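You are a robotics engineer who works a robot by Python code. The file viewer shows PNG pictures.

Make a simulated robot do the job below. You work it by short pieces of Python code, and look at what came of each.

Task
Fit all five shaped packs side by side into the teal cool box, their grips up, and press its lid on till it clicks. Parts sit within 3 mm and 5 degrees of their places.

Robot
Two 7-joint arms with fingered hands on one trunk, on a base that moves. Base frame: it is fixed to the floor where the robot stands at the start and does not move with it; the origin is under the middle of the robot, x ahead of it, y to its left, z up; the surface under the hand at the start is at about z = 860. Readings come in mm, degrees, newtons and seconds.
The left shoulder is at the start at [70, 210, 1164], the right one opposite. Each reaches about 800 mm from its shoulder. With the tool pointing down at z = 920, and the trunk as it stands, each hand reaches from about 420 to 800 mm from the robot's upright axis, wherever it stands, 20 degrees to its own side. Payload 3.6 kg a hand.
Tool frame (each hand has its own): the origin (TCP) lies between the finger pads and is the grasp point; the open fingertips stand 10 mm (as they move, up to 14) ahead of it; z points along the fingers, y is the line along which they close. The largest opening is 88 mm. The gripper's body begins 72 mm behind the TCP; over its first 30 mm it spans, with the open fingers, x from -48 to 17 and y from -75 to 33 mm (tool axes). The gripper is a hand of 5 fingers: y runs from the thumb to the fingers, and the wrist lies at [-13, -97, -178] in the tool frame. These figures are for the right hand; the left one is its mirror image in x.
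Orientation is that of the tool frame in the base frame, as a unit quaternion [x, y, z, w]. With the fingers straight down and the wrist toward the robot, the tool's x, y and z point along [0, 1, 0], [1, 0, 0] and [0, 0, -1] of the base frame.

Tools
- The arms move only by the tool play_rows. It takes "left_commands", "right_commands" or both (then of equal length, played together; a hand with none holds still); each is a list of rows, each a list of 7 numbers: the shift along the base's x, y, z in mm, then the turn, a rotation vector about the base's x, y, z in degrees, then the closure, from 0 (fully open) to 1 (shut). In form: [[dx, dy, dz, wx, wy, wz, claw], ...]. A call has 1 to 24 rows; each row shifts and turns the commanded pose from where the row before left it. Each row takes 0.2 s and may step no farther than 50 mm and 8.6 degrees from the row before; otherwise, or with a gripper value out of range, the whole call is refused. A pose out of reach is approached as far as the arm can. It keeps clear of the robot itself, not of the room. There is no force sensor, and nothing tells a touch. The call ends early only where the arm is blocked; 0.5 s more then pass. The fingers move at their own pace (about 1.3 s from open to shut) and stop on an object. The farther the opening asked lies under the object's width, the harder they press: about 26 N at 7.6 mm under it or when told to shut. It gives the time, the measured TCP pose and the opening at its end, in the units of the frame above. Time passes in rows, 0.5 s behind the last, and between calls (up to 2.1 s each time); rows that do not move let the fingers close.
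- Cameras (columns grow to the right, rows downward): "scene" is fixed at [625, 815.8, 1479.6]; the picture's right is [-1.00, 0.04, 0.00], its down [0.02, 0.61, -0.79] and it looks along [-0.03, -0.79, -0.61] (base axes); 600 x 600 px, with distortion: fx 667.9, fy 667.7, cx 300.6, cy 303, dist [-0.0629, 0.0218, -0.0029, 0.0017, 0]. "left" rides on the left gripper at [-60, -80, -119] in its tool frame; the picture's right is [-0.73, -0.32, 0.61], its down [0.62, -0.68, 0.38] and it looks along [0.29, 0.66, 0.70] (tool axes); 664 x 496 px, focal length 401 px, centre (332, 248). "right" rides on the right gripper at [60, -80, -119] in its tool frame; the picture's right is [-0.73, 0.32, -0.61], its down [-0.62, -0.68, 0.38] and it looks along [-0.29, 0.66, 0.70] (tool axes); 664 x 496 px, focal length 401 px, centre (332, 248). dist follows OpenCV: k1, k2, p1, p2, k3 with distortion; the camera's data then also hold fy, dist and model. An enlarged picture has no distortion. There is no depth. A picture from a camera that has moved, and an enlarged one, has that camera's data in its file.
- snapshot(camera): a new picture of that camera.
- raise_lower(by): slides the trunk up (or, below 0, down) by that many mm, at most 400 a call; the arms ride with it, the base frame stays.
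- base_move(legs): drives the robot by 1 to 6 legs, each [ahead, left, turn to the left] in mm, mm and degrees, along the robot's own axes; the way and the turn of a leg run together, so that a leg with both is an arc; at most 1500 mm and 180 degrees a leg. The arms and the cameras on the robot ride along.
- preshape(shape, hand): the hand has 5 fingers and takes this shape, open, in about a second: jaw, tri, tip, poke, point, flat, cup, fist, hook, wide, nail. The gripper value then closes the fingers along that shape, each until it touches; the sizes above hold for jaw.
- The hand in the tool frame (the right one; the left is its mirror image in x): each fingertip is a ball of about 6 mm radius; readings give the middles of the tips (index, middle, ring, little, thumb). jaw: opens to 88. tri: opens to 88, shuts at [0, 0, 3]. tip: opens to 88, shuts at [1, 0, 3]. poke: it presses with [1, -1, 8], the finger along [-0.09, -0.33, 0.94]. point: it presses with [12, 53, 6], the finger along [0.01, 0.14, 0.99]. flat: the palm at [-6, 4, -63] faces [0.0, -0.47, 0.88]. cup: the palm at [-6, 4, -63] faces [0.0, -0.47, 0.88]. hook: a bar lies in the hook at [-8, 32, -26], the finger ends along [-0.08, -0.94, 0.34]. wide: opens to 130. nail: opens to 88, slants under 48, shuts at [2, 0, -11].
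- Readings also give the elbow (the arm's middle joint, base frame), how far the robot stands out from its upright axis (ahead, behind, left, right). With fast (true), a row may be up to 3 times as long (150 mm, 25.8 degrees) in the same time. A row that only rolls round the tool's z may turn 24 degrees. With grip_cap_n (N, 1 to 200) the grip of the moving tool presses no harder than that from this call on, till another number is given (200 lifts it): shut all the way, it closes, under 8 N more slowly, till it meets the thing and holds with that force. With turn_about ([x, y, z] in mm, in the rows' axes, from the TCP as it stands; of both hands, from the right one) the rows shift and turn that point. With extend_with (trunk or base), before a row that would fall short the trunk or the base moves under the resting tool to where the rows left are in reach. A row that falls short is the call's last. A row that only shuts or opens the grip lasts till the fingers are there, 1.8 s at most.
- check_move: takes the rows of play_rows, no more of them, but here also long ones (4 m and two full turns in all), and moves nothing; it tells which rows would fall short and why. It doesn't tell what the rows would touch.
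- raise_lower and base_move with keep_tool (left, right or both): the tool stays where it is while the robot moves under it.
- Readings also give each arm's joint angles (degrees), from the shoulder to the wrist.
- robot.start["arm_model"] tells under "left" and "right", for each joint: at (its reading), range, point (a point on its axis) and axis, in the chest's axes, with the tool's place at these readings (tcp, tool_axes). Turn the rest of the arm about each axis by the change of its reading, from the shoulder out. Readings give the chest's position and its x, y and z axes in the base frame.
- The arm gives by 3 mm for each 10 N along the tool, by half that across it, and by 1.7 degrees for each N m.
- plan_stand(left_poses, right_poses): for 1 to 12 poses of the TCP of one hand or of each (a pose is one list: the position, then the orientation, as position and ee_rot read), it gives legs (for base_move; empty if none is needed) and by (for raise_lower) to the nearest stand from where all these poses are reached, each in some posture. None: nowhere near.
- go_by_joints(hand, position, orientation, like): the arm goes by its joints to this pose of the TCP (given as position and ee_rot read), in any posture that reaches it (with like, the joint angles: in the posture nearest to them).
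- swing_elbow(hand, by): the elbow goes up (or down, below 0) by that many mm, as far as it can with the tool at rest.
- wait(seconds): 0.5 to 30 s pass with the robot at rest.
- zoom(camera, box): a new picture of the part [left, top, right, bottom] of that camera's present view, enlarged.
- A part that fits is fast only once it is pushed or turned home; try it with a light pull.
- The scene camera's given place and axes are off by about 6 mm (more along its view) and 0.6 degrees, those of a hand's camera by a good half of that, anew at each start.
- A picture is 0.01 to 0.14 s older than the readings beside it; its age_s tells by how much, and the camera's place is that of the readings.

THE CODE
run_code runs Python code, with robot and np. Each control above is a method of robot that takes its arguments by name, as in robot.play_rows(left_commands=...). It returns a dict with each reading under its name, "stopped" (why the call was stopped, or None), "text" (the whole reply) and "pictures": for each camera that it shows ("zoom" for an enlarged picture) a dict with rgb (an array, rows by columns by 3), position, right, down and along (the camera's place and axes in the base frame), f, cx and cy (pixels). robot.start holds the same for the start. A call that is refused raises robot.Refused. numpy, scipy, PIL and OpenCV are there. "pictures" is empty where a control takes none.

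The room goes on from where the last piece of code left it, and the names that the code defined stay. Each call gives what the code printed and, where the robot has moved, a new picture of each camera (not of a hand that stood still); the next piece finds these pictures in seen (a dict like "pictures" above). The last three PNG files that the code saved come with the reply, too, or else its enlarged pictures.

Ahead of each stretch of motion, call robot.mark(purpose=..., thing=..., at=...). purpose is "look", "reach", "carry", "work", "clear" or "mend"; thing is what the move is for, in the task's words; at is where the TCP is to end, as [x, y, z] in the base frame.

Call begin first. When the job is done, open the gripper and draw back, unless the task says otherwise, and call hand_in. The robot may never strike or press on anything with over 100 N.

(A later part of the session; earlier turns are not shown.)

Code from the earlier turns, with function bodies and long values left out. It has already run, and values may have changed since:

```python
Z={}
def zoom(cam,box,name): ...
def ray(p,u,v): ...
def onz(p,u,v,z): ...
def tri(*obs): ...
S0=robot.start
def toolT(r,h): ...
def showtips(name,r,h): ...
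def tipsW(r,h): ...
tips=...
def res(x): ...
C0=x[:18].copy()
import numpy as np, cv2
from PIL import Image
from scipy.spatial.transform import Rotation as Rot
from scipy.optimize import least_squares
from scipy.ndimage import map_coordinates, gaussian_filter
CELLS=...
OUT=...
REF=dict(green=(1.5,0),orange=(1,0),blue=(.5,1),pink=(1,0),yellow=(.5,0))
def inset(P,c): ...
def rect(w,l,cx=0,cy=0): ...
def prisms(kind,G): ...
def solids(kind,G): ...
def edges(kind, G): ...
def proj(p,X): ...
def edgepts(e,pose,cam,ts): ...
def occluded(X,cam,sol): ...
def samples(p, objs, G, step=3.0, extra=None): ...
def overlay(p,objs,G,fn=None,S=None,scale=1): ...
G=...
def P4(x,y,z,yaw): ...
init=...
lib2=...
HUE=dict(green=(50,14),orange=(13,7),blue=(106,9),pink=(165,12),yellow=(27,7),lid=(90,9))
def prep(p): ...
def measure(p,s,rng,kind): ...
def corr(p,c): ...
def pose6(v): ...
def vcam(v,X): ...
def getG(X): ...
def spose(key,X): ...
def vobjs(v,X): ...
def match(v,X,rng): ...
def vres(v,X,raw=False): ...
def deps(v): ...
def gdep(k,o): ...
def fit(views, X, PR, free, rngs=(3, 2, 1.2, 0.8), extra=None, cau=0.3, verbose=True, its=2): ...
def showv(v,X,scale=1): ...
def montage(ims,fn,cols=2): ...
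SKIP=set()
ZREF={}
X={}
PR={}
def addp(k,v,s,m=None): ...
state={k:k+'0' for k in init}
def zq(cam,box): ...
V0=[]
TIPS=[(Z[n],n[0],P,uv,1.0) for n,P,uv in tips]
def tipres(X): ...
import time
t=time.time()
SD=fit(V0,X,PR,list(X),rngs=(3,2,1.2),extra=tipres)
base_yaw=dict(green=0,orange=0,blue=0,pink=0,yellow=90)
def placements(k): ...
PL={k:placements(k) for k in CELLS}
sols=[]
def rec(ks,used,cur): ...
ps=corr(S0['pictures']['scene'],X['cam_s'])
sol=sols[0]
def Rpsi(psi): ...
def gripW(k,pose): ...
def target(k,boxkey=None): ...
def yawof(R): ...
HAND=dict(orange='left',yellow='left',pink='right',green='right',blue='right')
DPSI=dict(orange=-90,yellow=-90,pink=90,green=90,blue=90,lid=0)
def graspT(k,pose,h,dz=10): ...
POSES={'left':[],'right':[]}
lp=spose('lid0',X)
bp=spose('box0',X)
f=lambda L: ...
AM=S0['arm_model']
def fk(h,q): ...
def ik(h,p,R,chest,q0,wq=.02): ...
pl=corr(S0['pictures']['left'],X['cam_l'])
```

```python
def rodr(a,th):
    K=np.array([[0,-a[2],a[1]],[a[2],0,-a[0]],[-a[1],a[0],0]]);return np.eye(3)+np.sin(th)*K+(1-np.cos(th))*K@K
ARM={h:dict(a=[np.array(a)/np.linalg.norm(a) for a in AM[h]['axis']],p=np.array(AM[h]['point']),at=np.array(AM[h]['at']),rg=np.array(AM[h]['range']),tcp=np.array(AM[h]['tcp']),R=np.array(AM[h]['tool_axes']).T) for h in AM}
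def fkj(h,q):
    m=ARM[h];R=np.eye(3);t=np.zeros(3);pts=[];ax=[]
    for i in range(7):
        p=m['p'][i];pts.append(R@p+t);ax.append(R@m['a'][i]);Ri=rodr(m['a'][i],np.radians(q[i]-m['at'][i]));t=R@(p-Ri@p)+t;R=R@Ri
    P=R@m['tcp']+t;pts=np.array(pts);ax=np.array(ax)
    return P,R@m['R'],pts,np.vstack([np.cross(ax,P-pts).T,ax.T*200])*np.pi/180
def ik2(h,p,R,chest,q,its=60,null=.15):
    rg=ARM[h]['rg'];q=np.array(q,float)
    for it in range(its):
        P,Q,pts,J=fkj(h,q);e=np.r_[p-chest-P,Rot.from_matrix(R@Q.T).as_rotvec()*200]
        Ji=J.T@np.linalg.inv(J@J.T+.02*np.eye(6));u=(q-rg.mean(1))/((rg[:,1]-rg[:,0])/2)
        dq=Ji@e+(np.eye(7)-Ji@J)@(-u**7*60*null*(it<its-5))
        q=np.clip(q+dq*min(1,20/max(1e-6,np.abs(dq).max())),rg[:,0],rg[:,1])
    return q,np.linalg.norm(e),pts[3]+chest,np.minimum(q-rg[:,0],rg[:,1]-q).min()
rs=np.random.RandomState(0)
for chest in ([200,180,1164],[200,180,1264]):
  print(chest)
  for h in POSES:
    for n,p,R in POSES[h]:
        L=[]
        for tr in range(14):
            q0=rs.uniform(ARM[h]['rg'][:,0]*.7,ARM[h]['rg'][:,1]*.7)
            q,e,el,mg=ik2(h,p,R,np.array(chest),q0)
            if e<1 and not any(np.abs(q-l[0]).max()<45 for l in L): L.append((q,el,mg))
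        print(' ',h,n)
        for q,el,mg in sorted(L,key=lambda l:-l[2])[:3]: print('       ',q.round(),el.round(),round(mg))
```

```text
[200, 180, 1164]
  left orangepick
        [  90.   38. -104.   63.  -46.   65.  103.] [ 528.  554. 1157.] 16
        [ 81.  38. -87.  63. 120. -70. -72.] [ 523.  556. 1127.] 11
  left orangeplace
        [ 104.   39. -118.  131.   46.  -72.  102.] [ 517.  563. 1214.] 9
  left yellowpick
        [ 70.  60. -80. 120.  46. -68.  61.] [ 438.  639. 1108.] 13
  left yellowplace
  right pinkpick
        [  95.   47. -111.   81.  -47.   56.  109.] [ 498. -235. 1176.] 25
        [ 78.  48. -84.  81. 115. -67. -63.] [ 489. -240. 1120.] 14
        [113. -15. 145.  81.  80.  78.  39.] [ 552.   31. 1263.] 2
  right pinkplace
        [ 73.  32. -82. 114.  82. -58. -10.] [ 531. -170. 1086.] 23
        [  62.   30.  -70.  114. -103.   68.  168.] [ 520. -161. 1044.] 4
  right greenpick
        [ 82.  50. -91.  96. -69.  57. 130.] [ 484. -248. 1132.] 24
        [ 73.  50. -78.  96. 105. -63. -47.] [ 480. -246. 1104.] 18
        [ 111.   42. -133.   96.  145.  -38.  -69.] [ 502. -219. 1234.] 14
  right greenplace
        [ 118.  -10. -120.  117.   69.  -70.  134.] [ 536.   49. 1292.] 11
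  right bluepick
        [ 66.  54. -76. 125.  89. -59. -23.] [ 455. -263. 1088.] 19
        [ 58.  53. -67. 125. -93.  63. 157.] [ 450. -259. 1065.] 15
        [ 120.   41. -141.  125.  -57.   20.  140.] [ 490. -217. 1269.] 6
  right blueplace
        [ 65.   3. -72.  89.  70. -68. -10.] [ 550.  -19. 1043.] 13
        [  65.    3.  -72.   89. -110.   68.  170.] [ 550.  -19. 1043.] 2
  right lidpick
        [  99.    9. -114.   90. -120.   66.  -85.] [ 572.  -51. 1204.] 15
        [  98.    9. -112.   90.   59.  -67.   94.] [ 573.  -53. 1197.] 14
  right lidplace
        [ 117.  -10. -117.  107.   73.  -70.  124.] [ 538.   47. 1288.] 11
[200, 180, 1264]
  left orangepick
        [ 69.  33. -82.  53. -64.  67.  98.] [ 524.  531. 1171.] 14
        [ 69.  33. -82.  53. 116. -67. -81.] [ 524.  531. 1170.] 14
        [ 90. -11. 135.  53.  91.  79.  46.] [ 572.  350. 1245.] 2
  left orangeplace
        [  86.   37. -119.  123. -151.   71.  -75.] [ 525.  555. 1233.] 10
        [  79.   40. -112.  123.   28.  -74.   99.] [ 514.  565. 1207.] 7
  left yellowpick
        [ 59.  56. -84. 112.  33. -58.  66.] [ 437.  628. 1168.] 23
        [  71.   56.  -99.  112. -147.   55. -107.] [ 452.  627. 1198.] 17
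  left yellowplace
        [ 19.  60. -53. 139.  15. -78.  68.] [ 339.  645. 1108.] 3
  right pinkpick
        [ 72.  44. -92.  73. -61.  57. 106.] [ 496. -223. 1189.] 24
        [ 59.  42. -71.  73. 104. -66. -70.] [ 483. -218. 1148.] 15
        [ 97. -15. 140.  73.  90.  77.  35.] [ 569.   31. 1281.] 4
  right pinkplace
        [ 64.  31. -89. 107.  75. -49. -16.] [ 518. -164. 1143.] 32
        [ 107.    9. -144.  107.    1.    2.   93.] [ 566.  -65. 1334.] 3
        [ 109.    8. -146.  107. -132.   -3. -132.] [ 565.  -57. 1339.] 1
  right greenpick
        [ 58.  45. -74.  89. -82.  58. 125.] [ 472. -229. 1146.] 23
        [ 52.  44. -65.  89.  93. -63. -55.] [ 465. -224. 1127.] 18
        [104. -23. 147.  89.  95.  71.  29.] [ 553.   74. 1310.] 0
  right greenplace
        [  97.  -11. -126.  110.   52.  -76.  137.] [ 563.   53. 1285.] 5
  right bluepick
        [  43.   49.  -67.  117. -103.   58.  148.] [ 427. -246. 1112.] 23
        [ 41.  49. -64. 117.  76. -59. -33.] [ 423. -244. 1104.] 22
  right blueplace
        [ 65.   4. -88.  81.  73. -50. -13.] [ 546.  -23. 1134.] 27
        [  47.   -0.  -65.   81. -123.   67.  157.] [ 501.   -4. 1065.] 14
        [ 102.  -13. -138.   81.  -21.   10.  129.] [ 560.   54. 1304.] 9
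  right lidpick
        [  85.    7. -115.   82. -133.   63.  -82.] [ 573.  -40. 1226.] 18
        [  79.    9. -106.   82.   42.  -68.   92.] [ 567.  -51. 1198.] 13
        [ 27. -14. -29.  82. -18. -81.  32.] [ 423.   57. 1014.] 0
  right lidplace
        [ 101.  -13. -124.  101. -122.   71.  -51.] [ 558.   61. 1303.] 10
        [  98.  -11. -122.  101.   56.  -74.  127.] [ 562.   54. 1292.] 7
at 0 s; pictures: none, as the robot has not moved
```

```python
zk=zoom('left',[150,70,390,320],'l_kettle');zf=zoom('left',[330,330,664,496],'l_floor')
print('kettle base',[onz(pl,*uv,865) for uv in [(318,212),(327,190),(322,170),(290,215)]])
print('kettle top',[onz(pl,*uv,z) for uv in [(215,150),(268,100)] for z in (1030,1080)])
print('cup',onz(pl,338,235,880),'cab',[onz(pl,*uv,z) for uv in [(470,466),(443,408)] for z in (0,400,820)])
print('edge',[onz(pl,*uv,860) for uv in [(400,433),(664,265)]])
def evalstand(bx,by,hd,z,hands,verbose=False):
    Rb=Rot.from_euler('z',hd,degrees=True).as_matrix();ch=np.array([5,0,z]);worst=99;tot=0
    for k,h in hands.items():
        if k=='lid': L=[(lp[1]+[0,0,11],Rpsi(-1.35)),(bp[1]+[0,0,45],Rpsi(-1.7))]
        else: L=[graspT(k,spose(state[k],X),h),graspT(k,target(k),h)]
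        for j,(p,R) in enumerate(L):
            for dz in(0,60):
                q,e,el,mg=ik2(h,Rb.T@(p+[-bx,-by,dz]),Rb.T@R,ch,[80,35,-90,100,70,-60,30],its=25)
                if e>1: mg=-e
                if verbose: print(k,h,j,dz,q.round(),(Rb@el+[bx,by,0]).round(),round(mg))
                worst=min(worst,mg);tot+=min(mg,20)
    return round(worst,1),round(tot)
H1=dict(HAND,lid='right')
out=[]
for bx in(150,200):
  for by in(200,260,320):
    for hd in(0,):
      for z in(1164,1220,1270):
        out.append(((bx,by,hd,z),evalstand(bx,by,hd,z,H1),evalstand(bx,by,hd,z,dict(H1,yellow='right'))));print(out[-1])
```

```text
l_kettle {'position': array([ 363.5,  321.5, 1321.3]), 'right': array([-0.32, -0.73, -0.61]), 'down': array([-0.68,  0.62, -0.38]), 'along': array([ 0.66,  0.29, -0.7 ]), 'f': 794.7, 'cx': 455.0, 'cy': 353.2, 'age_s': 0.028, 'rgb': (496, 664, 3)}
l_floor {'position': array([ 363.5,  321.5, 1321.3]), 'right': array([-0.32, -0.73, -0.61]), 'down': array([-0.68,  0.62, -0.38]), 'along': array([ 0.66,  0.29, -0.7 ]), 'f': 796.3, 'cx': 4.0, 'cy': 3.0, 'age_s': 0.028, 'rgb': (496, 664, 3)}
kettle base [array([884.54, 507.5 , 865.  ]), array([912.27, 473.26, 865.  ]), array([964.58, 463.25, 865.  ]), array([931.37, 561.49, 865.  ])]
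kettle top [array([ 992.59,  561.92, 1030.  ]), array([ 886.59,  521.48, 1080.  ]), array([ 976.01,  434.97, 1030.  ]), array([ 872.83,  416.09, 1080.  ])]
cup [795.09 487.85 880.  ] cab [array([567.45, 770.33,   0.  ]), array([507.36, 635.47, 400.  ]), array([444.27, 493.87, 820.  ]), array([743.29, 759.06,   0.  ]), array([630.09, 627.61, 400.  ]), array([511.23, 489.57, 820.  ])]
edge [array([501.75, 538.29, 860.  ]), array([503.25, 213.76, 860.  ])]
((150, 200, 0, 1164), (np.float64(1.6), 298), (np.float64(1.6), 278))
((150, 200, 0, 1220), (np.float64(4.1), 315), (np.float64(2.9), 283))
((150, 200, 0, 1270), (np.float64(-2.3), 318), (np.float64(-2.3), 273))
((150, 260, 0, 1164), (np.float64(1.6), 287), (np.float64(1.6), 288))
((150, 260, 0, 1220), (np.float64(2.9), 297), (np.float64(4.6), 290))
((150, 260, 0, 1270), (np.float64(2.5), 301), (np.float64(2.5), 287))
((150, 320, 0, 1164), (np.float64(-17.3), 252), (np.float64(-17.3), 252))
((150, 320, 0, 1220), (np.float64(-4.3), 272), (np.float64(-4.3), 270))
((150, 320, 0, 1270), (np.float64(-4.8), 258), (np.float64(-4.8), 251))
((200, 200, 0, 1164), (np.float64(-56.6), 200), (np.float64(1.8), 290))
((200, 200, 0, 1220), (np.float64(-45.9), 258), (np.float64(1.1), 293))
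((200, 200, 0, 1270), (np.float64(-16.2), 305), (np.float64(1.2), 291))
((200, 260, 0, 1164), (np.float64(-33.5), 237), (np.float64(5.5), 308))
((200, 260, 0, 1220), (np.float64(-22.2), 271), (np.float64(4.8), 306))
((200, 260, 0, 1270), (np.float64(-13.5), 285), (np.float64(1.0), 297))
((200, 320, 0, 1164), (np.float64(0.8), 268), (np.float64(0.8), 285))
((200, 320, 0, 1220), (np.float64(1.3), 283), (np.float64(1.8), 291))
((200, 320, 0, 1270), (np.float64(-12.0), 265), (np.float64(-9.6), 276))
at 0 s; pictures: l_kettle.png, l_floor.png
```

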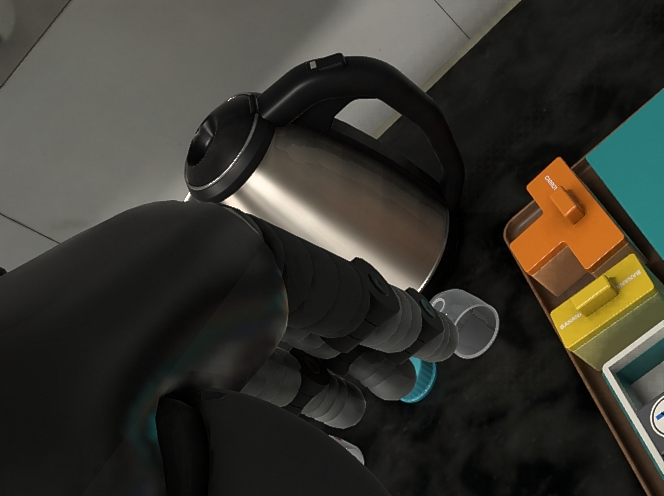

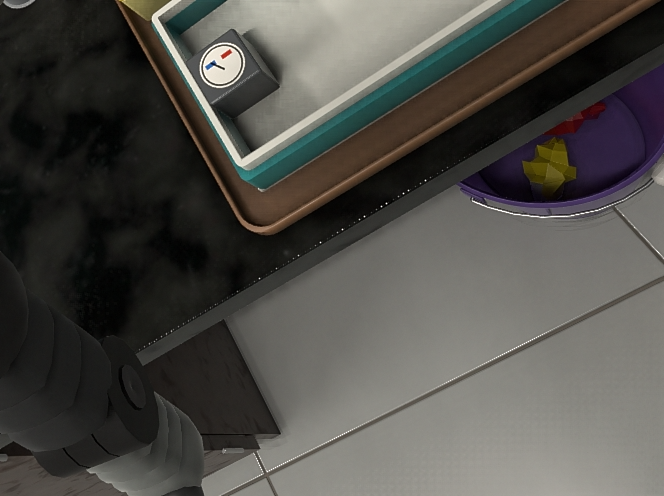

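```python
def ikfree(h,p,R,q,its=30):
    q=np.array(q,float)
    for it in range(its):
        P,Q,pts,J=fkj(h,q);e=np.r_[p-P,Rot.from_matrix(R@Q.T).as_rotvec()*200]
        if np.linalg.norm(e)<.1: break
        dq=J.T@np.linalg.solve(J@J.T+.01*np.eye(6),e);q=q+dq*min(1,20/np.abs(dq).max())
    return q,np.linalg.norm(e),pts,J
def best(h,p,R,q0):
    rg=ARM[h]['rg'];mg=lambda q:np.minimum(q-rg[:,0],rg[:,1]-q).min()
    q,e,pts,J=ikfree(h,p,R,q0)
    if e>1: return q,-99,pts[3]
    b=(q,mg(q),pts[3]);n0=np.linalg.svd(J)[2][-1]
    for sg in(1,-1):
        qq,n=q,n0*sg;last=mg(q);bad=0
        for i in range(25):
            qq,e,pts,J=ikfree(h,p,R,qq+n*7,4);n2=np.linalg.svd(J)[2][-1];n=n2*np.sign(n2@n);m=mg(qq)
            if m>b[1] and e<1: b=(qq,m,pts[3])
            bad=bad+1 if m<last else 0;last=m
            if bad>2: break
    return b
def evalstand(bx,by,hd,z,hands,verbose=False):
    Rb=Rot.from_euler('z',hd,degrees=True).as_matrix();ch=np.array([5,0,z]);ms=[]
    for k,h in hands.items():
        if k=='lid': L=[(lp[1]+[0,0,11],Rpsi(-1.35)),(bp[1]+[0,0,45],Rpsi(-1.7))]
        else: L=[graspT(k,spose(state[k],X),h),graspT(k,target(k),h)]
        for j,(p,R) in enumerate(L):
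            for dz in(0,60):
                q,mg,el=best(h,Rb.T@(p+[-bx,-by,dz])-ch,Rb.T@R,[80,35,-90,100,70,-60,30]);ms.append(mg)
                if verbose: print(k,h,j,dz,q.round(),(Rb@(el+ch)+[bx,by,0]).round(),round(mg))
    return round(float(min(ms)),1),round(float(np.minimum(ms,20).mean()),1)
t=time.time()
for bx in(150,175,200):
  for by in(200,240,280):
      print(bx,by,[(z,evalstand(bx,by,0,z,H1),evalstand(bx,by,0,z,dict(H1,yellow='right'))) for z in(1164,1220)])
print(time.time()-t)
evalstand(170,240,0,1210,H1,True)
```

```text
150 200 [(1164, (2.8, 17.1), (4.3, 15.9)), (1220, (4.1, 17.3), (3.4, 15.8))]
150 240 [(1164, (4.3, 17.5), (10.0, 17.1)), (1220, (5.6, 17.7), (8.9, 17.1))]
150 280 [(1164, (6.9, 17.3), (7.8, 17.5)), (1220, (8.2, 17.6), (11.2, 17.5))]
175 200 [(1164, (-2.4, 16.8), (3.8, 16.1)), (1220, (-0.9, 17.1), (3.3, 16.0))]
175 240 [(1164, (-0.8, 17.6), (8.3, 17.7)), (1220, (0.6, 17.8), (6.9, 17.4))]
175 280 [(1164, (2.1, 17.2), (11.6, 17.8)), (1220, (3.4, 17.5), (10.2, 17.6))]
200 200 [(1164, (-7.5, 16.0), (2.6, 15.6)), (1220, (-5.9, 16.1), (1.2, 15.3))]
200 240 [(1164, (-5.7, 16.8), (7.5, 17.1)), (1220, (-4.2, 16.9), (5.1, 16.8))]
200 280 [(1164, (-2.6, 16.6), (8.0, 17.4)), (1220, (-1.2, 17.0), (9.2, 17.3))]
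17.44919776916504
orange left 0 0 [  87.   24. -112.   49.  143.  -60.  -82.] [ 533.  547. 1186.] 21
orange left 0 60 [  94.   26. -112.   54.  142.  -63.  -77.] [ 530.  559. 1219.] 18
orange left 1 0 [ 107.   19. -130.  118.   47.  -62.  116.] [ 532.  525. 1281.] 17
orange left 1 60 [ 116.   21. -126.  121.   57.  -62.  111.] [ 515.  536. 1323.] 19
yellow left 0 0 [  97.   42. -121.  110.   44.  -53.   86.] [ 488.  635. 1227.] 26
yellow left 0 60 [ 105.   44. -118.  114.   53.  -57.   80.] [ 477.  643. 1258.] 24
yellow left 1 0 [  96.   46. -123.  139.   32.  -75.  106.] [ 472.  654. 1219.] 5
yellow left 1 60 [ 101.   50. -114.  143.   45.  -79.  100.] [ 458.  667. 1242.] 1
pink right 0 0 [  90.   44. -115.   64.  142.  -61.  -88.] [ 481. -165. 1199.] 20
pink right 0 60 [ 100.   45. -119.   68.  144.  -64.  -84.] [ 475. -172. 1236.] 17
pink right 1 0 [  90.   39. -110.  110.   99.  -37.  -26.] [ 498. -142. 1199.] 34
pink right 1 60 [ 102.   39. -113.  113.  110.  -37.  -27.] [ 495. -143. 1253.] 31
green right 0 0 [  91.   49. -112.   84.  131.  -51.  -72.] [ 463. -186. 1202.] 30
green right 0 60 [ 103.   50. -120.   87.  137.  -53.  -71.] [ 458. -189. 1246.] 27
green right 1 0 [ 115.   -5. -132.  121.   57.  -65.  140.] [ 525.   77. 1323.] 15
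green right 1 60 [ 125.   -2. -127.  124.   67.  -62.  134.] [ 501.   62. 1374.] 19
blue right 0 0 [  93.   59. -116.  116.  108.  -39.  -46.] [ 425. -219. 1207.] 28
blue right 0 60 [ 107.   59. -121.  120.  116.  -42.  -45.] [ 417. -222. 1247.] 24
blue right 1 0 [  82.   14. -100.   90.   92.  -43.  -16.] [ 543.  -17. 1165.] 37
blue right 1 60 [  94.   14. -103.   93.  102.  -41.  -15.] [ 546.  -18. 1225.] 37
lid right 0 0 [  99.   14. -123.   89.   57.  -55.   96.] [ 545.  -20. 1241.] 24
lid right 0 60 [ 106.   15. -121.   92.   64.  -58.   91.] [ 537.  -29. 1278.] 23
lid right 1 0 [ 116.   -5. -128.  112.   63.  -62.  129.] [ 524.   76. 1326.] 18
lid right 1 60 [ 125.   -2. -124.  114.   73.  -61.  123.] [ 503.   62. 1371.] 20
at 0 s; pictures: none, as the robot has not moved
```

```python
p,R=graspT('orange',spose('orange0',X),'left')
robot.mark(purpose='reach',thing='orange carrot pack',at=[float(v) for v in p])
r=robot.base_move(legs=[[175,280,0]]);print(r['text'])
r=robot.preshape(shape='tri',hand='left');print(r['text'])
LAST=r
```

```text
t: 2.9
left_position: [617.0, 657.5, 1202.2]
left_ee_rot: [0.707, 0.707, -0.001, -0.001]
left_opening: 87.5
left_shape: jaw
left_fingertips: [[-5.1, 48.5, 2.1], [8.8, 49.9, 2.9], [23.4, 50.5, 0.2], [36.2, 47.8, -16.4], [0.2, -49.7, 1.2]]
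left_joint angles: [7.3, 111.8, 18.6, 109.5, 104.2, -72.0, 26.3]
left_elbow: [253.9, 771.7, 1287.7]
right_position: [751.6, 178.4, 1073.3]
right_ee_rot: [0.708, 0.706, -0.001, 0.0]
right_opening: 87.7
right_shape: jaw
right_fingertips: [[5.4, 49.3, 1.7], [-8.5, 49.5, 2.7], [-23.0, 49.3, -0.2], [-35.4, 48.2, -15.7], [-0.6, -49.6, 0.7]]
right_joint angles: [109.4, 34.4, -99.6, 100.0, -108.4, 73.9, -110.5]
right_elbow: [498.6, -83.8, 1248.6]
trunk travel left (down, up): [-700.0, 240.0]
robot x, y, heading: [168.7, 276.8, 0.1]
stands out: [641.0, 267.0, 566.0, 427.0]
chest position: [176.9, 278.0, 1164.2]
chest axes: [[1.0, -0.0017, -0.0021], [0.0017, 1.0, -0.0005], [0.0021, 0.0005, 1.0]]
t: 3.8
left_position: [617.5, 658.0, 1201.8]
left_ee_rot: [0.707, 0.707, -0.001, -0.001]
left_opening: 86.5
left_shape: tri
left_fingertips: [[-7.2, 48.9, 2.6], [7.1, 51.0, 2.0], [20.7, -6.1, -42.5], [30.5, -7.4, -46.1], [0.2, -49.7, 1.2]]
left_joint angles: [7.2, 111.8, 18.6, 109.5, 104.2, -72.0, 26.3]
left_elbow: [253.9, 771.7, 1287.7]
right_position: [752.0, 178.9, 1073.0]
right_ee_rot: [0.708, 0.706, -0.001, 0.0]
right_opening: 87.7
right_shape: jaw
right_fingertips: [[5.4, 49.3, 1.7], [-8.5, 49.5, 2.7], [-23.0, 49.3, -0.2], [-35.4, 48.2, -15.7], [-0.6, -49.6, 0.7]]
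right_joint angles: [109.4, 34.4, -99.6, 100.0, -108.4, 73.9, -110.6]
right_elbow: [498.6, -83.8, 1248.6]
trunk travel left (down, up): [-700.0, 240.0]
robot x, y, heading: [168.7, 276.8, 0.1]
stands out: [642.0, 267.0, 567.0, 426.0]
chest position: [177.3, 278.4, 1164.2]
chest axes: [[1.0, -0.0017, -0.0024], [0.0017, 1.0, -0.0009], [0.0024, 0.0009, 1.0]]
at 4 s; pictures: scene, right, left
```

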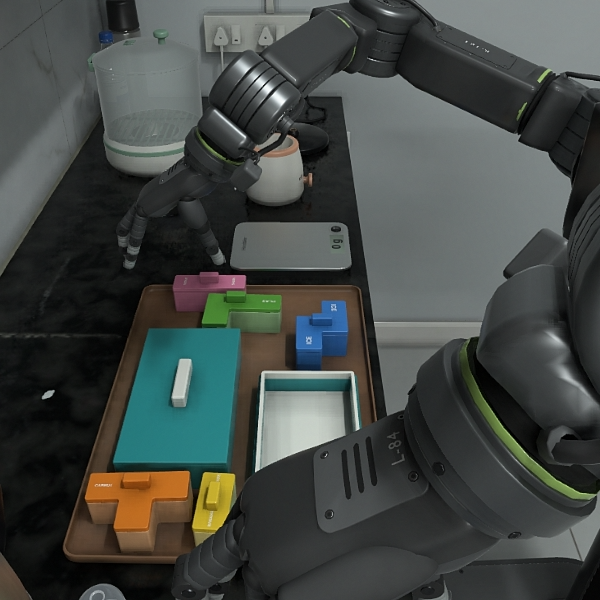

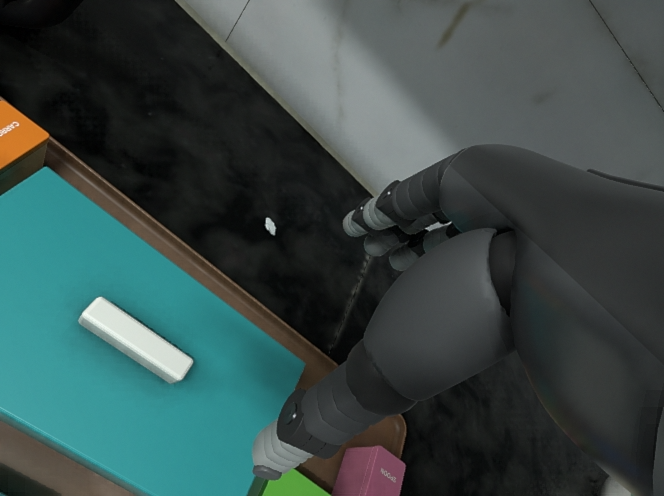

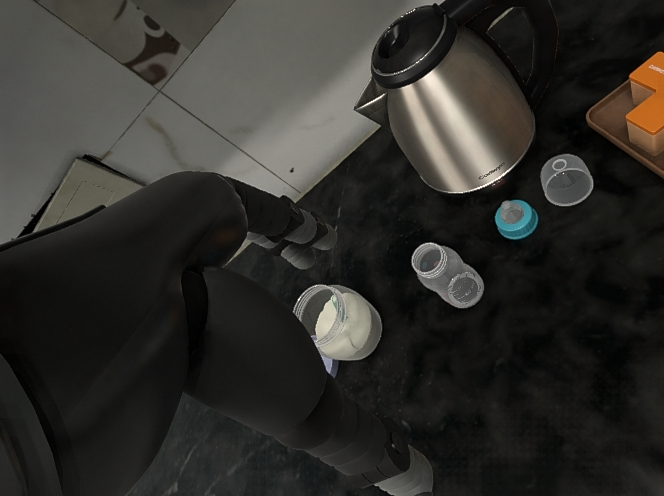

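```python
def rows_to(p0,R0,p1,R1,claw0,claw1,n=None,vmax=45,wmax=8,ease=True):
    w=np.degrees(Rot.from_matrix(R1@R0.T).as_rotvec());d=np.array(p1)-p0
    if n is None: n=int(max(1,np.ceil(max(np.linalg.norm(d)/vmax,np.linalg.norm(w)/wmax))))
    return [[*map(float,d/n),*map(float,w/n),float(claw0+(claw1-claw0)*(i+1)/n)] for i in range(n)]
pL,RL=toolT(LAST,'left');pR,RR=toolT(LAST,'right')
pg,Rg=graspT('orange',spose('orange0',X),'left')
print(robot.check_move(left_commands=rows_to(pL,RL,pg+[0,0,60],Rg,0,.6)+[[0,0,-60,0,0,0,.6]])['text'])
pg2,Rg2=graspT('pink',spose('pink0',X),'right')
print(robot.check_move(right_commands=rows_to(pR,RR,pg2+[0,0,60],Rg2,0,.6)+[[0,0,-60,0,0,0,.6]])['text'])
ch=np.array(LAST['chest position'])
for h,p,R in(('left',pg+[0,0,60],Rg),('right',pg2+[0,0,60],Rg2)):
    q0=np.array(LAST[h+'_joint angles']);q1,mg,el=best(h,p-ch,R,[80,35,-90,100,70,-60,30]);print(h,q0,q1.round(),mg,el+ch)
    for s in np.linspace(0,1,9):
        P,Q,pts,_=fkj(h,q0+s*(q1-q0));print('  ',(P+ch).round(),'wrist',(pts[5]+ch).round(),'el',(pts[3]+ch).round(),'z axis',Q[:,2].round(2))
```

```text
left hand would fall short: row 11, 12, 13 (row 11: joint 1, 2 at its end (1 is at the shoulder); short by 23.0 mm and 5.0 degrees; another posture of the arm reaches the last pose; with extend_with the robot looks for a place from which the rows are in reach)
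left fingertips at the last pose, as now bent (base frame): [[778.0, 314.0, 918.0], [792.0, 313.0, 917.0], [806.0, 369.0, 962.0], [816.0, 370.0, 966.0], [784.0, 413.0, 918.0]]
right hand would fall short: row 6, 7, 8, 9, 10, 11, 12, 13 (row 6: joint 7 at its end (1 is at the shoulder); short by 13.0 mm and 6.0 degrees; another posture of the arm reaches the last pose; with extend_with the robot looks for a place from which the rows are in reach)
right fingertips at the last pose, as now bent (base frame): [[735.0, 38.0, 916.0], [749.0, 38.0, 915.0], [763.0, 38.0, 918.0], [776.0, 36.0, 934.0], [737.0, -61.0, 917.0]]
left [  7.2 111.8  18.6 109.5 104.2 -72.   26.3] [ 100.   22. -115.   56.  145.  -63.  -72.] 18.455505721179442 [ 535.51  580.35 1205.23]
   [ 613.  658. 1204.] wrist [ 516.  670. 1382.] el [ 256.  769. 1290.] z axis [ 0.  0. -1.]
   [ 616.  695. 1152.] wrist [ 527.  751. 1326.] el [ 253.  789. 1229.] z axis [-0.04 -0.21 -0.98]
   [ 633.  691. 1092.] wrist [ 555.  791. 1250.] el [ 274.  794. 1170.] z axis [-0.08 -0.39 -0.92]
   [ 662.  649. 1038.] wrist [ 603.  785. 1177.] el [ 315.  785. 1125.] z axis [-0.14 -0.5  -0.85]
   [693. 581. 999.] wrist [ 659.  739. 1122.] el [ 368.  762. 1098.] z axis [-0.22 -0.54 -0.82]
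   [718. 504. 975.] wrist [ 712.  668. 1094.] el [ 426.  727. 1096.] z axis [-0.27 -0.49 -0.83]
   [737. 434. 963.] wrist [ 753.  589. 1093.] el [ 477.  683. 1116.] z axis [-0.27 -0.38 -0.88]
   [757. 385. 962.] wrist [ 781.  518. 1113.] el [ 516.  634. 1154.] z axis [-0.19 -0.21 -0.96]
   [787. 364. 978.] wrist [ 798.  461. 1156.] el [ 536.  580. 1205.] z axis [ 0.  0. -1.]
right [ 109.4   34.4  -99.6  100.  -108.4   73.9 -110.6] [ 109.   46. -128.   66.  151.  -70.  -89.] 11.449882285095526 [ 465.87 -139.07 1223.2 ]
   [ 750.  179. 1075.] wrist [ 652.  167. 1252.] el [ 500.  -83. 1250.] z axis [ 0. -0. -1.]
   [ 709.  246. 1069.] wrist [ 676.  141. 1240.] el [ 497.  -90. 1247.] z axis [-0.33  0.51 -0.79]
   [ 724.  287. 1127.] wrist [ 697.  112. 1226.] el [ 493.  -97. 1243.] z axis [-0.31  0.91 -0.27]
   [ 800.  263. 1191.] wrist [ 715.   80. 1213.] el [ 489. -104. 1240.] z axis [0.09 0.96 0.26]
   [ 891.  168. 1201.] wrist [ 730.   45. 1200.] el [ 485. -111. 1237.] z axis [0.64 0.6  0.48]
   [ 934.   47. 1140.] wrist [ 740.    9. 1188.] el [ 481. -118. 1233.] z axis [0.97 0.04 0.24]
   [ 901.  -38. 1045.] wrist [ 747.  -29. 1176.] el [ 476. -125. 1230.] z axis [ 0.88 -0.37 -0.29]
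   [819. -51. 976.] wrist [ 750.  -68. 1166.] el [ 471. -132. 1227.] z axis [ 0.47 -0.38 -0.8 ]
   [739. -10. 978.] wrist [ 749. -107. 1156.] el [ 466. -139. 1223.] z axis [ 0.  0. -1.]
at 4 s; pictures: scene
```

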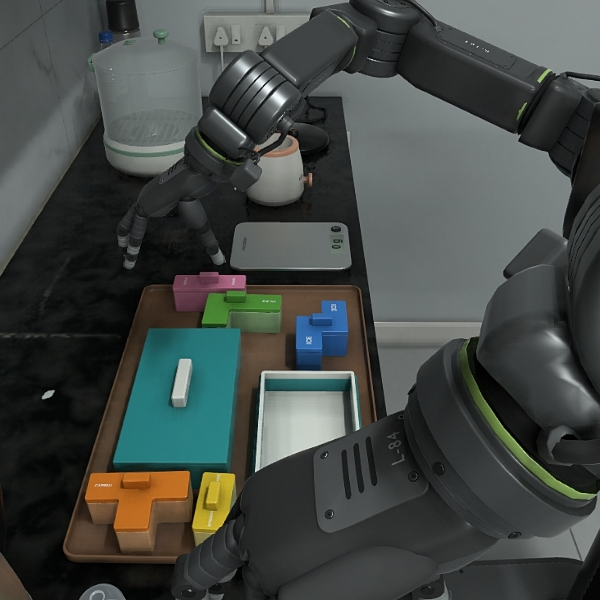

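```python
NST=[0]
def newstop(r,hands):
    NST[0]+=1;d={}
    for h in hands:
        k='nz%d%s'%(NST[0],h[0]);addp(k,np.zeros(6),[.8]*3+[.12]*3);d[h[0]]=dict(nz=k,tcp=np.array(r[h+'_position'],float))
    d['s']={};return d
for h in('left','right'):
    addp('nz0'+h[0],np.zeros(6),[.8]*3+[.12]*3)
    for v in V0:
        if v['cam']==h[0]: v.update(nz='nz0'+h[0],tcp=np.array(S0[h+'_position'],float))
st=newstop(LAST,['left','right']);V1=[]
for box in [(0,90,200,240),(50,260,270,425),(250,400,420,496)]:
    V1.append(dict(p=zq('right',box),cam='r',objs=dict(state),**st['r']))
V1.append(dict(p=zq('left',(560,40,664,160)),cam='l',objs=dict(state),**st['l']))
Z['s_rt1']=zq('scene',(110,190,230,310));R1=LAST
print('wall',onz(ps,0,272,860),onz(ps,100,125,860),'bottle',onz(corr(seen['left'],X['cam_l']),465,290,862),[onz(corr(seen['left'],X['cam_l']),429,259,z) for z in(960,980,1000)])
q0=np.array(LAST['right_joint angles']);p=pg2+[0,0,110]
for seed in([80,35,-90,100,70,-60,30],[70,40,-80,70,110,-70,-60]):
    q1,e,pts,_=ikfree('right',p-ch,Rg2,seed);print(q1.round(),e)
print(best('right',p-ch,Rg2,[80,35,-90,100,70,-60,30]),best('left',pg+[0,0,130]-ch,Rg,[80,35,-90,100,70,-60,30]))
quat=lambda R:[float(v) for v in Rot.from_matrix(R).as_quat()]
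fl=lambda p:[float(v) for v in p]
robot.mark(purpose='reach',thing='pink spoon pack',at=fl(pg2))
try:
    r=robot.go_by_joints(hand='right',position=fl(p),orientation=quat(Rg2),like=[109,46,-122,68,146,-70,-80]);print(r['text']);LAST=r
except robot.Refused as e: print('refused',e)
```

```text
wall [1104.97 -115.88  860.  ] [1071.41 -754.05  860.  ] bottle [772.51 655.07 862.  ] [array([776.39, 655.22, 960.  ]), array([763.53, 652.28, 980.  ]), array([ 750.66,  649.33, 1000.  ])]
[ 87.  50. -76.  65. 119. -88. -71.] 0.0029776249732089612
[ 85.  50. -73.  65. 117. -90. -71.] 0.08749179699245681
(array([ 116.6 ,   44.85, -132.39,   65.05,  154.74,  -73.5 ,  -87.22]), np.float64(7.502290351877988), array([ 283.78, -412.55,   87.13])) (array([ 108.37,   21.09, -117.95,   54.8 ,  151.05,  -67.97,  -70.19]), np.float64(12.948227447657757), array([351.64, 295.64,  81.42]))
t: 8.9
left_position: [617.5, 657.2, 1202.1]
left_ee_rot: [0.707, 0.707, -0.001, -0.001]
left_opening: 86.5
left_shape: tri
left_fingertips: [[-7.2, 48.9, 2.6], [7.1, 51.0, 2.0], [21.1, -6.0, -47.2], [30.7, -7.0, -52.4], [0.2, -49.7, 1.2]]
left_joint angles: [7.3, 111.8, 18.5, 109.5, 104.2, -72.0, 26.3]
left_elbow: [253.9, 771.7, 1287.7]
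right_position: [740.4, -9.4, 1028.2]
right_ee_rot: [0.014, 1.0, 0.0, -0.001]
right_opening: 87.7
right_shape: jaw
right_fingertips: [[5.4, 49.3, 1.7], [-8.5, 49.5, 2.7], [-23.0, 49.3, -0.2], [-35.4, 48.2, -15.7], [-0.6, -49.6, 0.7]]
right_joint angles: [107.6, 49.2, -113.1, 65.8, 140.8, -77.7, -80.0]
right_elbow: [457.7, -148.3, 1217.9]
trunk travel left (down, up): [-700.0, 240.0]
robot x, y, heading: [168.7, 276.8, 0.1]
stands out: [619.0, 267.0, 566.0, 496.0]
chest position: [177.3, 277.6, 1164.5]
chest axes: [[1.0, -0.0017, -0.0024], [0.0017, 1.0, -0.0003], [0.0024, 0.0003, 1.0]]
at 9 s; pictures: scene, right, 045_zoom.png, 046_zoom.png, 047_zoom.png
```

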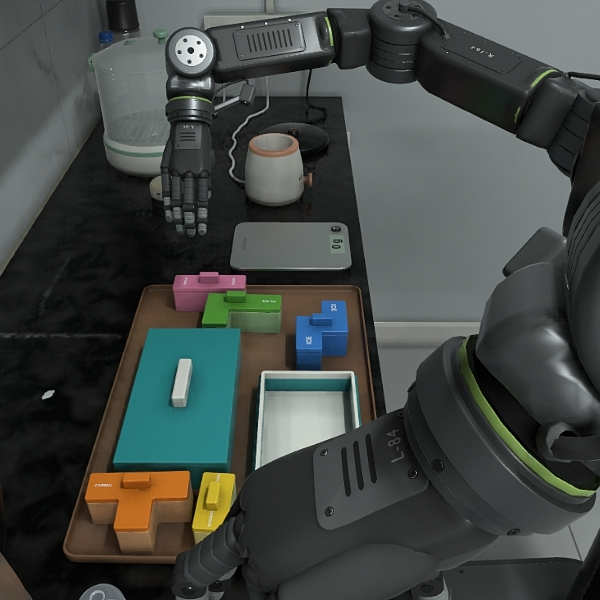

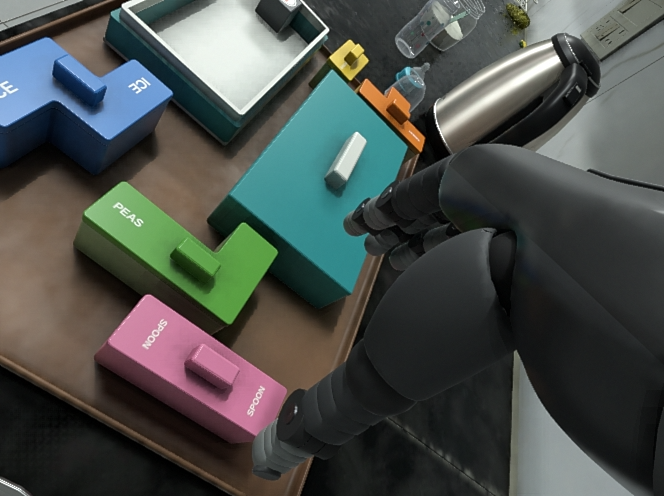

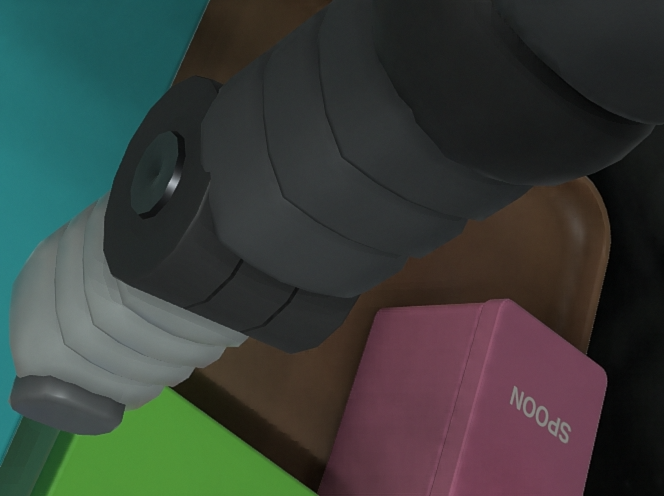

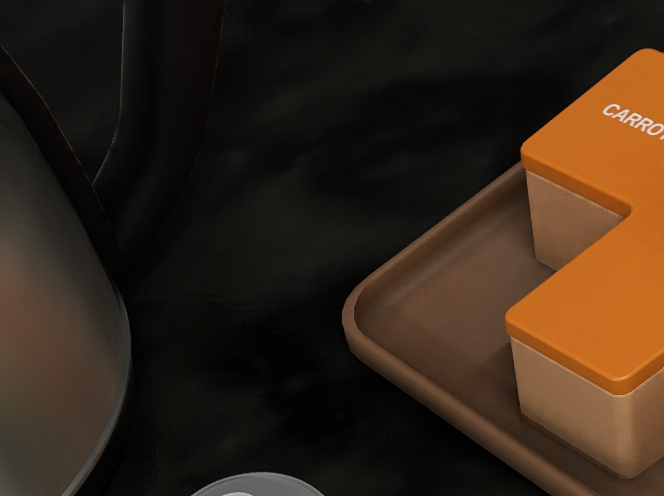

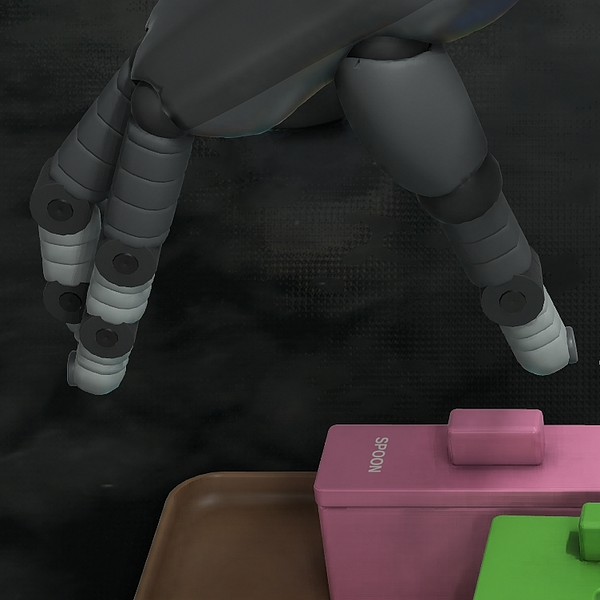

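```python
st=newstop(LAST,['right']);V2=[]
for box in [(70,280,300,452),(60,160,300,340),(0,10,220,175),(110,0,340,160),(290,25,450,145),(190,80,450,320)]:
    V2.append(dict(p=zq('right',box),cam='r',objs=dict(state),**st['r']))
p=pg+[0,0,115]
q0=np.array(LAST['left_joint angles']);q1,mg,el=best('left',p-ch,Rg,[80,35,-90,100,70,-60,30])
print([ (fkj('left',q0+s*(q1-q0))[0]+ch).round() for s in np.linspace(0,1,9)])
robot.mark(purpose='reach',thing='orange carrot pack',at=fl(pg))
try:
    r=robot.go_by_joints(hand='left',position=fl(p),orientation=quat(Rg),like=fl(q1));print(r['text']);LAST=r
except robot.Refused as e: print('refused',e)
Image.fromarray(V2[0]['p']['rgb']).save('o1.png')
```

```text
[array([ 613.,  658., 1204.]), array([ 614.,  695., 1156.]), array([ 631.,  691., 1101.]), array([ 661.,  649., 1052.]), array([ 693.,  582., 1020.]), array([ 720.,  505., 1005.]), array([ 740.,  436., 1001.]), array([ 760.,  387., 1008.]), array([ 787.,  364., 1033.])]
t: 12.2
left_position: [789.0, 361.9, 1033.3]
left_ee_rot: [1.0, 0.007, 0.001, 0.001]
left_opening: 86.5
left_shape: tri
left_fingertips: [[-7.2, 48.9, 2.6], [7.1, 51.0, 2.0], [21.1, -6.0, -47.2], [30.7, -7.0, -52.4], [0.2, -49.7, 1.2]]
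left_joint angles: [102.2, 24.4, -105.3, 57.3, 137.9, -69.1, -65.1]
left_elbow: [529.9, 585.4, 1217.3]
right_position: [739.6, -10.3, 1028.5]
right_ee_rot: [0.015, 1.0, 0.0, -0.002]
right_opening: 87.7
right_shape: jaw
right_fingertips: [[5.4, 49.3, 1.7], [-8.5, 49.5, 2.7], [-23.0, 49.3, -0.2], [-35.4, 48.2, -15.7], [-0.6, -49.6, 0.7]]
right_joint angles: [107.9, 49.5, -113.1, 66.3, 140.7, -77.7, -79.8]
right_elbow: [456.3, -148.6, 1218.4]
trunk travel left (down, up): [-700.0, 240.0]
robot x, y, heading: [168.7, 276.8, 0.1]
stands out: [673.0, 267.0, 384.0, 498.0]
chest position: [178.6, 275.9, 1163.8]
chest axes: [[1.0, -0.0017, -0.0036], [0.0017, 1.0, 0.0006], [0.0036, -0.0006, 1.0]]
at 12 s; pictures: scene, left, o1.png
```

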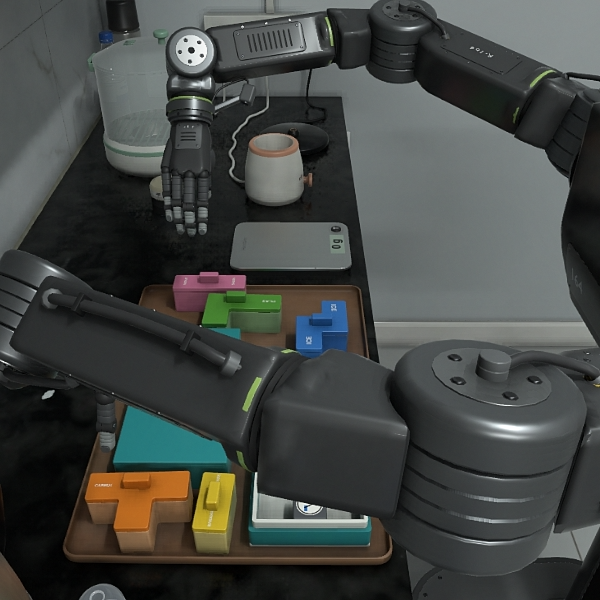

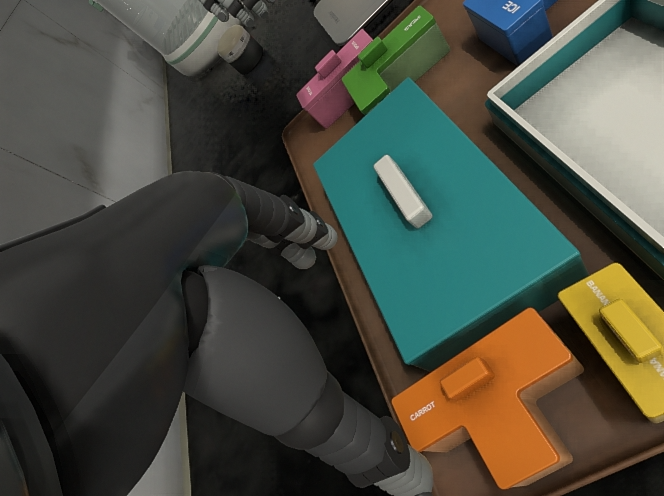

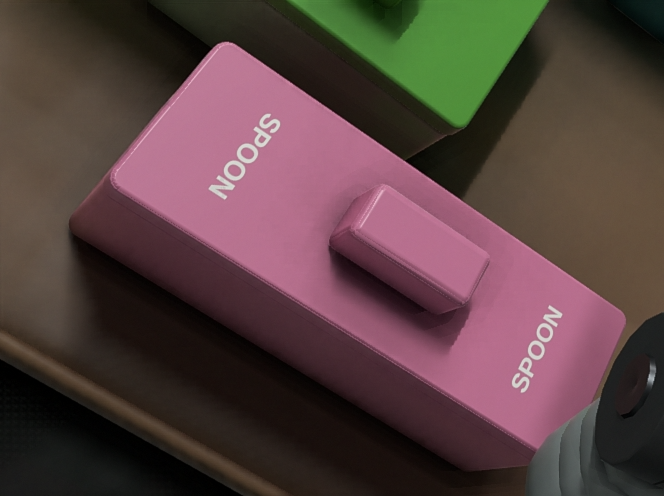

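```python
st=newstop(LAST,['left']);V3=[];ST3=st
for box in [(380,295,640,490),(520,230,664,430),(470,0,664,200),(290,0,460,135),(300,70,600,380)]:
    V3.append(dict(p=zq('left',box),cam='l',objs=dict(state),**st['l']))
addp('G_tw',35,2);addp('G_tx',0,0);addp('G_ty',90.3,1)
TIPS+=[(Z['s_rt1'],'s',tipsW(R1,'right')[0],(101,372),1.3),(Z['s_rt1'],'s',tipsW(R1,'right')[4],(546,349),1.3)]
t=time.time()
fit(V1+V2+V3,X,PR,[k for k in X if k.startswith('nz') and not k.startswith('nz0')],rngs=(4,2),its=2)
VALL=V0+V1+V2+V3
SD=fit(VALL,X,PR,list(X),rngs=(1.8,1.0),extra=tipres)
print(time.time()-t)
for k in X: print(k,X[k],SD[k])
print(tipres(X))
montage([showv(v,X) for v in V3[:4]],'o1.png');montage([showv(v,X) for v in V2[:4]],'o2.png')
```

```text
rng 4 n 3616 median|r| 0.358 step 0.55
rng 2 n 3549 median|r| 0.140 step 0.06
rng 1.8 n 7512 median|r| 0.097 step 0.13
rng 1.0 n 7523 median|r| 0.084 step 0.04
49.41789650917053
cam_s [-7.71 -3.34  3.62  1.06 -0.07 -0.39] [0.99 0.43 1.14 0.02 0.07 0.05]
cam_l [-3.72 -3.57  2.43 -0.17  0.21  0.01] [0.83 0.69 0.68 0.09 0.08 0.09]
cam_r [-2.27  2.62  2.42 -0.   -0.14 -0.  ] [0.45 0.49 0.59 0.09 0.08 0.09]
G_a [36.02] [0.06]
G_c [0.59] [0.03]
G_c2 [1.07] [0.04]
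G_caph [6.] [0.]
G_h [43.95] [0.1]
G_rf [1.2] [0.]
G_gl [27.82] [0.06]
G_gw [11.87] [0.05]
G_gh [14.02] [0.06]
G_rw [117.36] [0.17]
G_rl [225.55] [0.32]
G_rh [10.9] [0.09]
G_iw [109.04] [0.16]
G_il [217.04] [0.31]
G_dep [31.64] [0.13]
G_bw [125.2] [0.19]
G_bl [231.17] [0.36]
G_bh [38.] [0.]
G_tw [35.02] [0.1]
G_tx [0.] [0.]
G_ty [90.26] [0.14]
G_tz [-0.08] [0.11]
G_lw [124.88] [0.19]
G_ll [232.99] [0.34]
G_lh [44.56] [0.12]
G_lrf [1.] [0.]
G_hw [15.59] [0.06]
G_hl [69.79] [0.12]
G_hh [18.15] [0.08]
G_gx_green [-7.19] [0.06]
G_gy_green [0.03] [0.05]
G_z0 [865.6] [0.61]
green0 [705.16  39.28   0.    -3.49   0.     0.  ] [0.38 0.47 0.   0.09 0.   0.  ]
orange0 [787.34 363.     0.     0.75   0.     0.  ] [0.55 0.49 0.   0.09 0.   0.  ]
blue0 [578.37  95.18   0.    -1.75   0.     0.  ] [0.32 0.46 0.   0.1  0.   0.  ]
pink0 [740.12  -9.8    0.    -1.82   0.     0.  ] [0.43 0.51 0.   0.1  0.   0.  ]
yellow0 [705.71 383.59   0.    84.91   0.     0.  ] [0.5  0.5  0.   0.12 0.   0.  ]
box0 [604.52 297.57   0.7   -1.76   0.     0.  ] [0.38 0.47 0.1  0.08 0.   0.  ]
lid0 [754.88 217.92   0.    -1.38   0.     0.  ] [0.42 0.43 0.   0.08 0.   0.  ]
nz0l [-0.59 -0.09  0.64 -0.02  0.13  0.01] [0.56 0.57 0.56 0.08 0.08 0.08]
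nz0r [-0.12  0.33 -0.1   0.01  0.06  0.01] [0.51 0.53 0.5  0.08 0.08 0.07]
nz1l [ 0.86 -0.27  0.09  0.02 -0.03 -0.  ] [0.68 0.66 0.73 0.09 0.1  0.1 ]
nz1r [-0.71  0.42 -0.63 -0.   -0.04 -0.04] [0.52 0.5  0.44 0.07 0.09 0.07]
nz2r [ 0.71 -0.1   0.57  0.05 -0.    0.03] [0.49 0.63 0.44 0.08 0.07 0.07]
nz3l [ 0.43 -0.   -0.63 -0.06  0.02  0.  ] [0.59 0.63 0.56 0.08 0.08 0.08]
[-0.1  -0.06 -0.61 -0.89 -0.42  1.7  -0.86  0.91  1.06  1.11 -0.46 -0.3
 -0.15 -0.06 -0.53  0.77  1.59 -1.23  0.07 -1.56 -0.21 -1.76]
at 12 s; pictures: o1.png, o2.png
```

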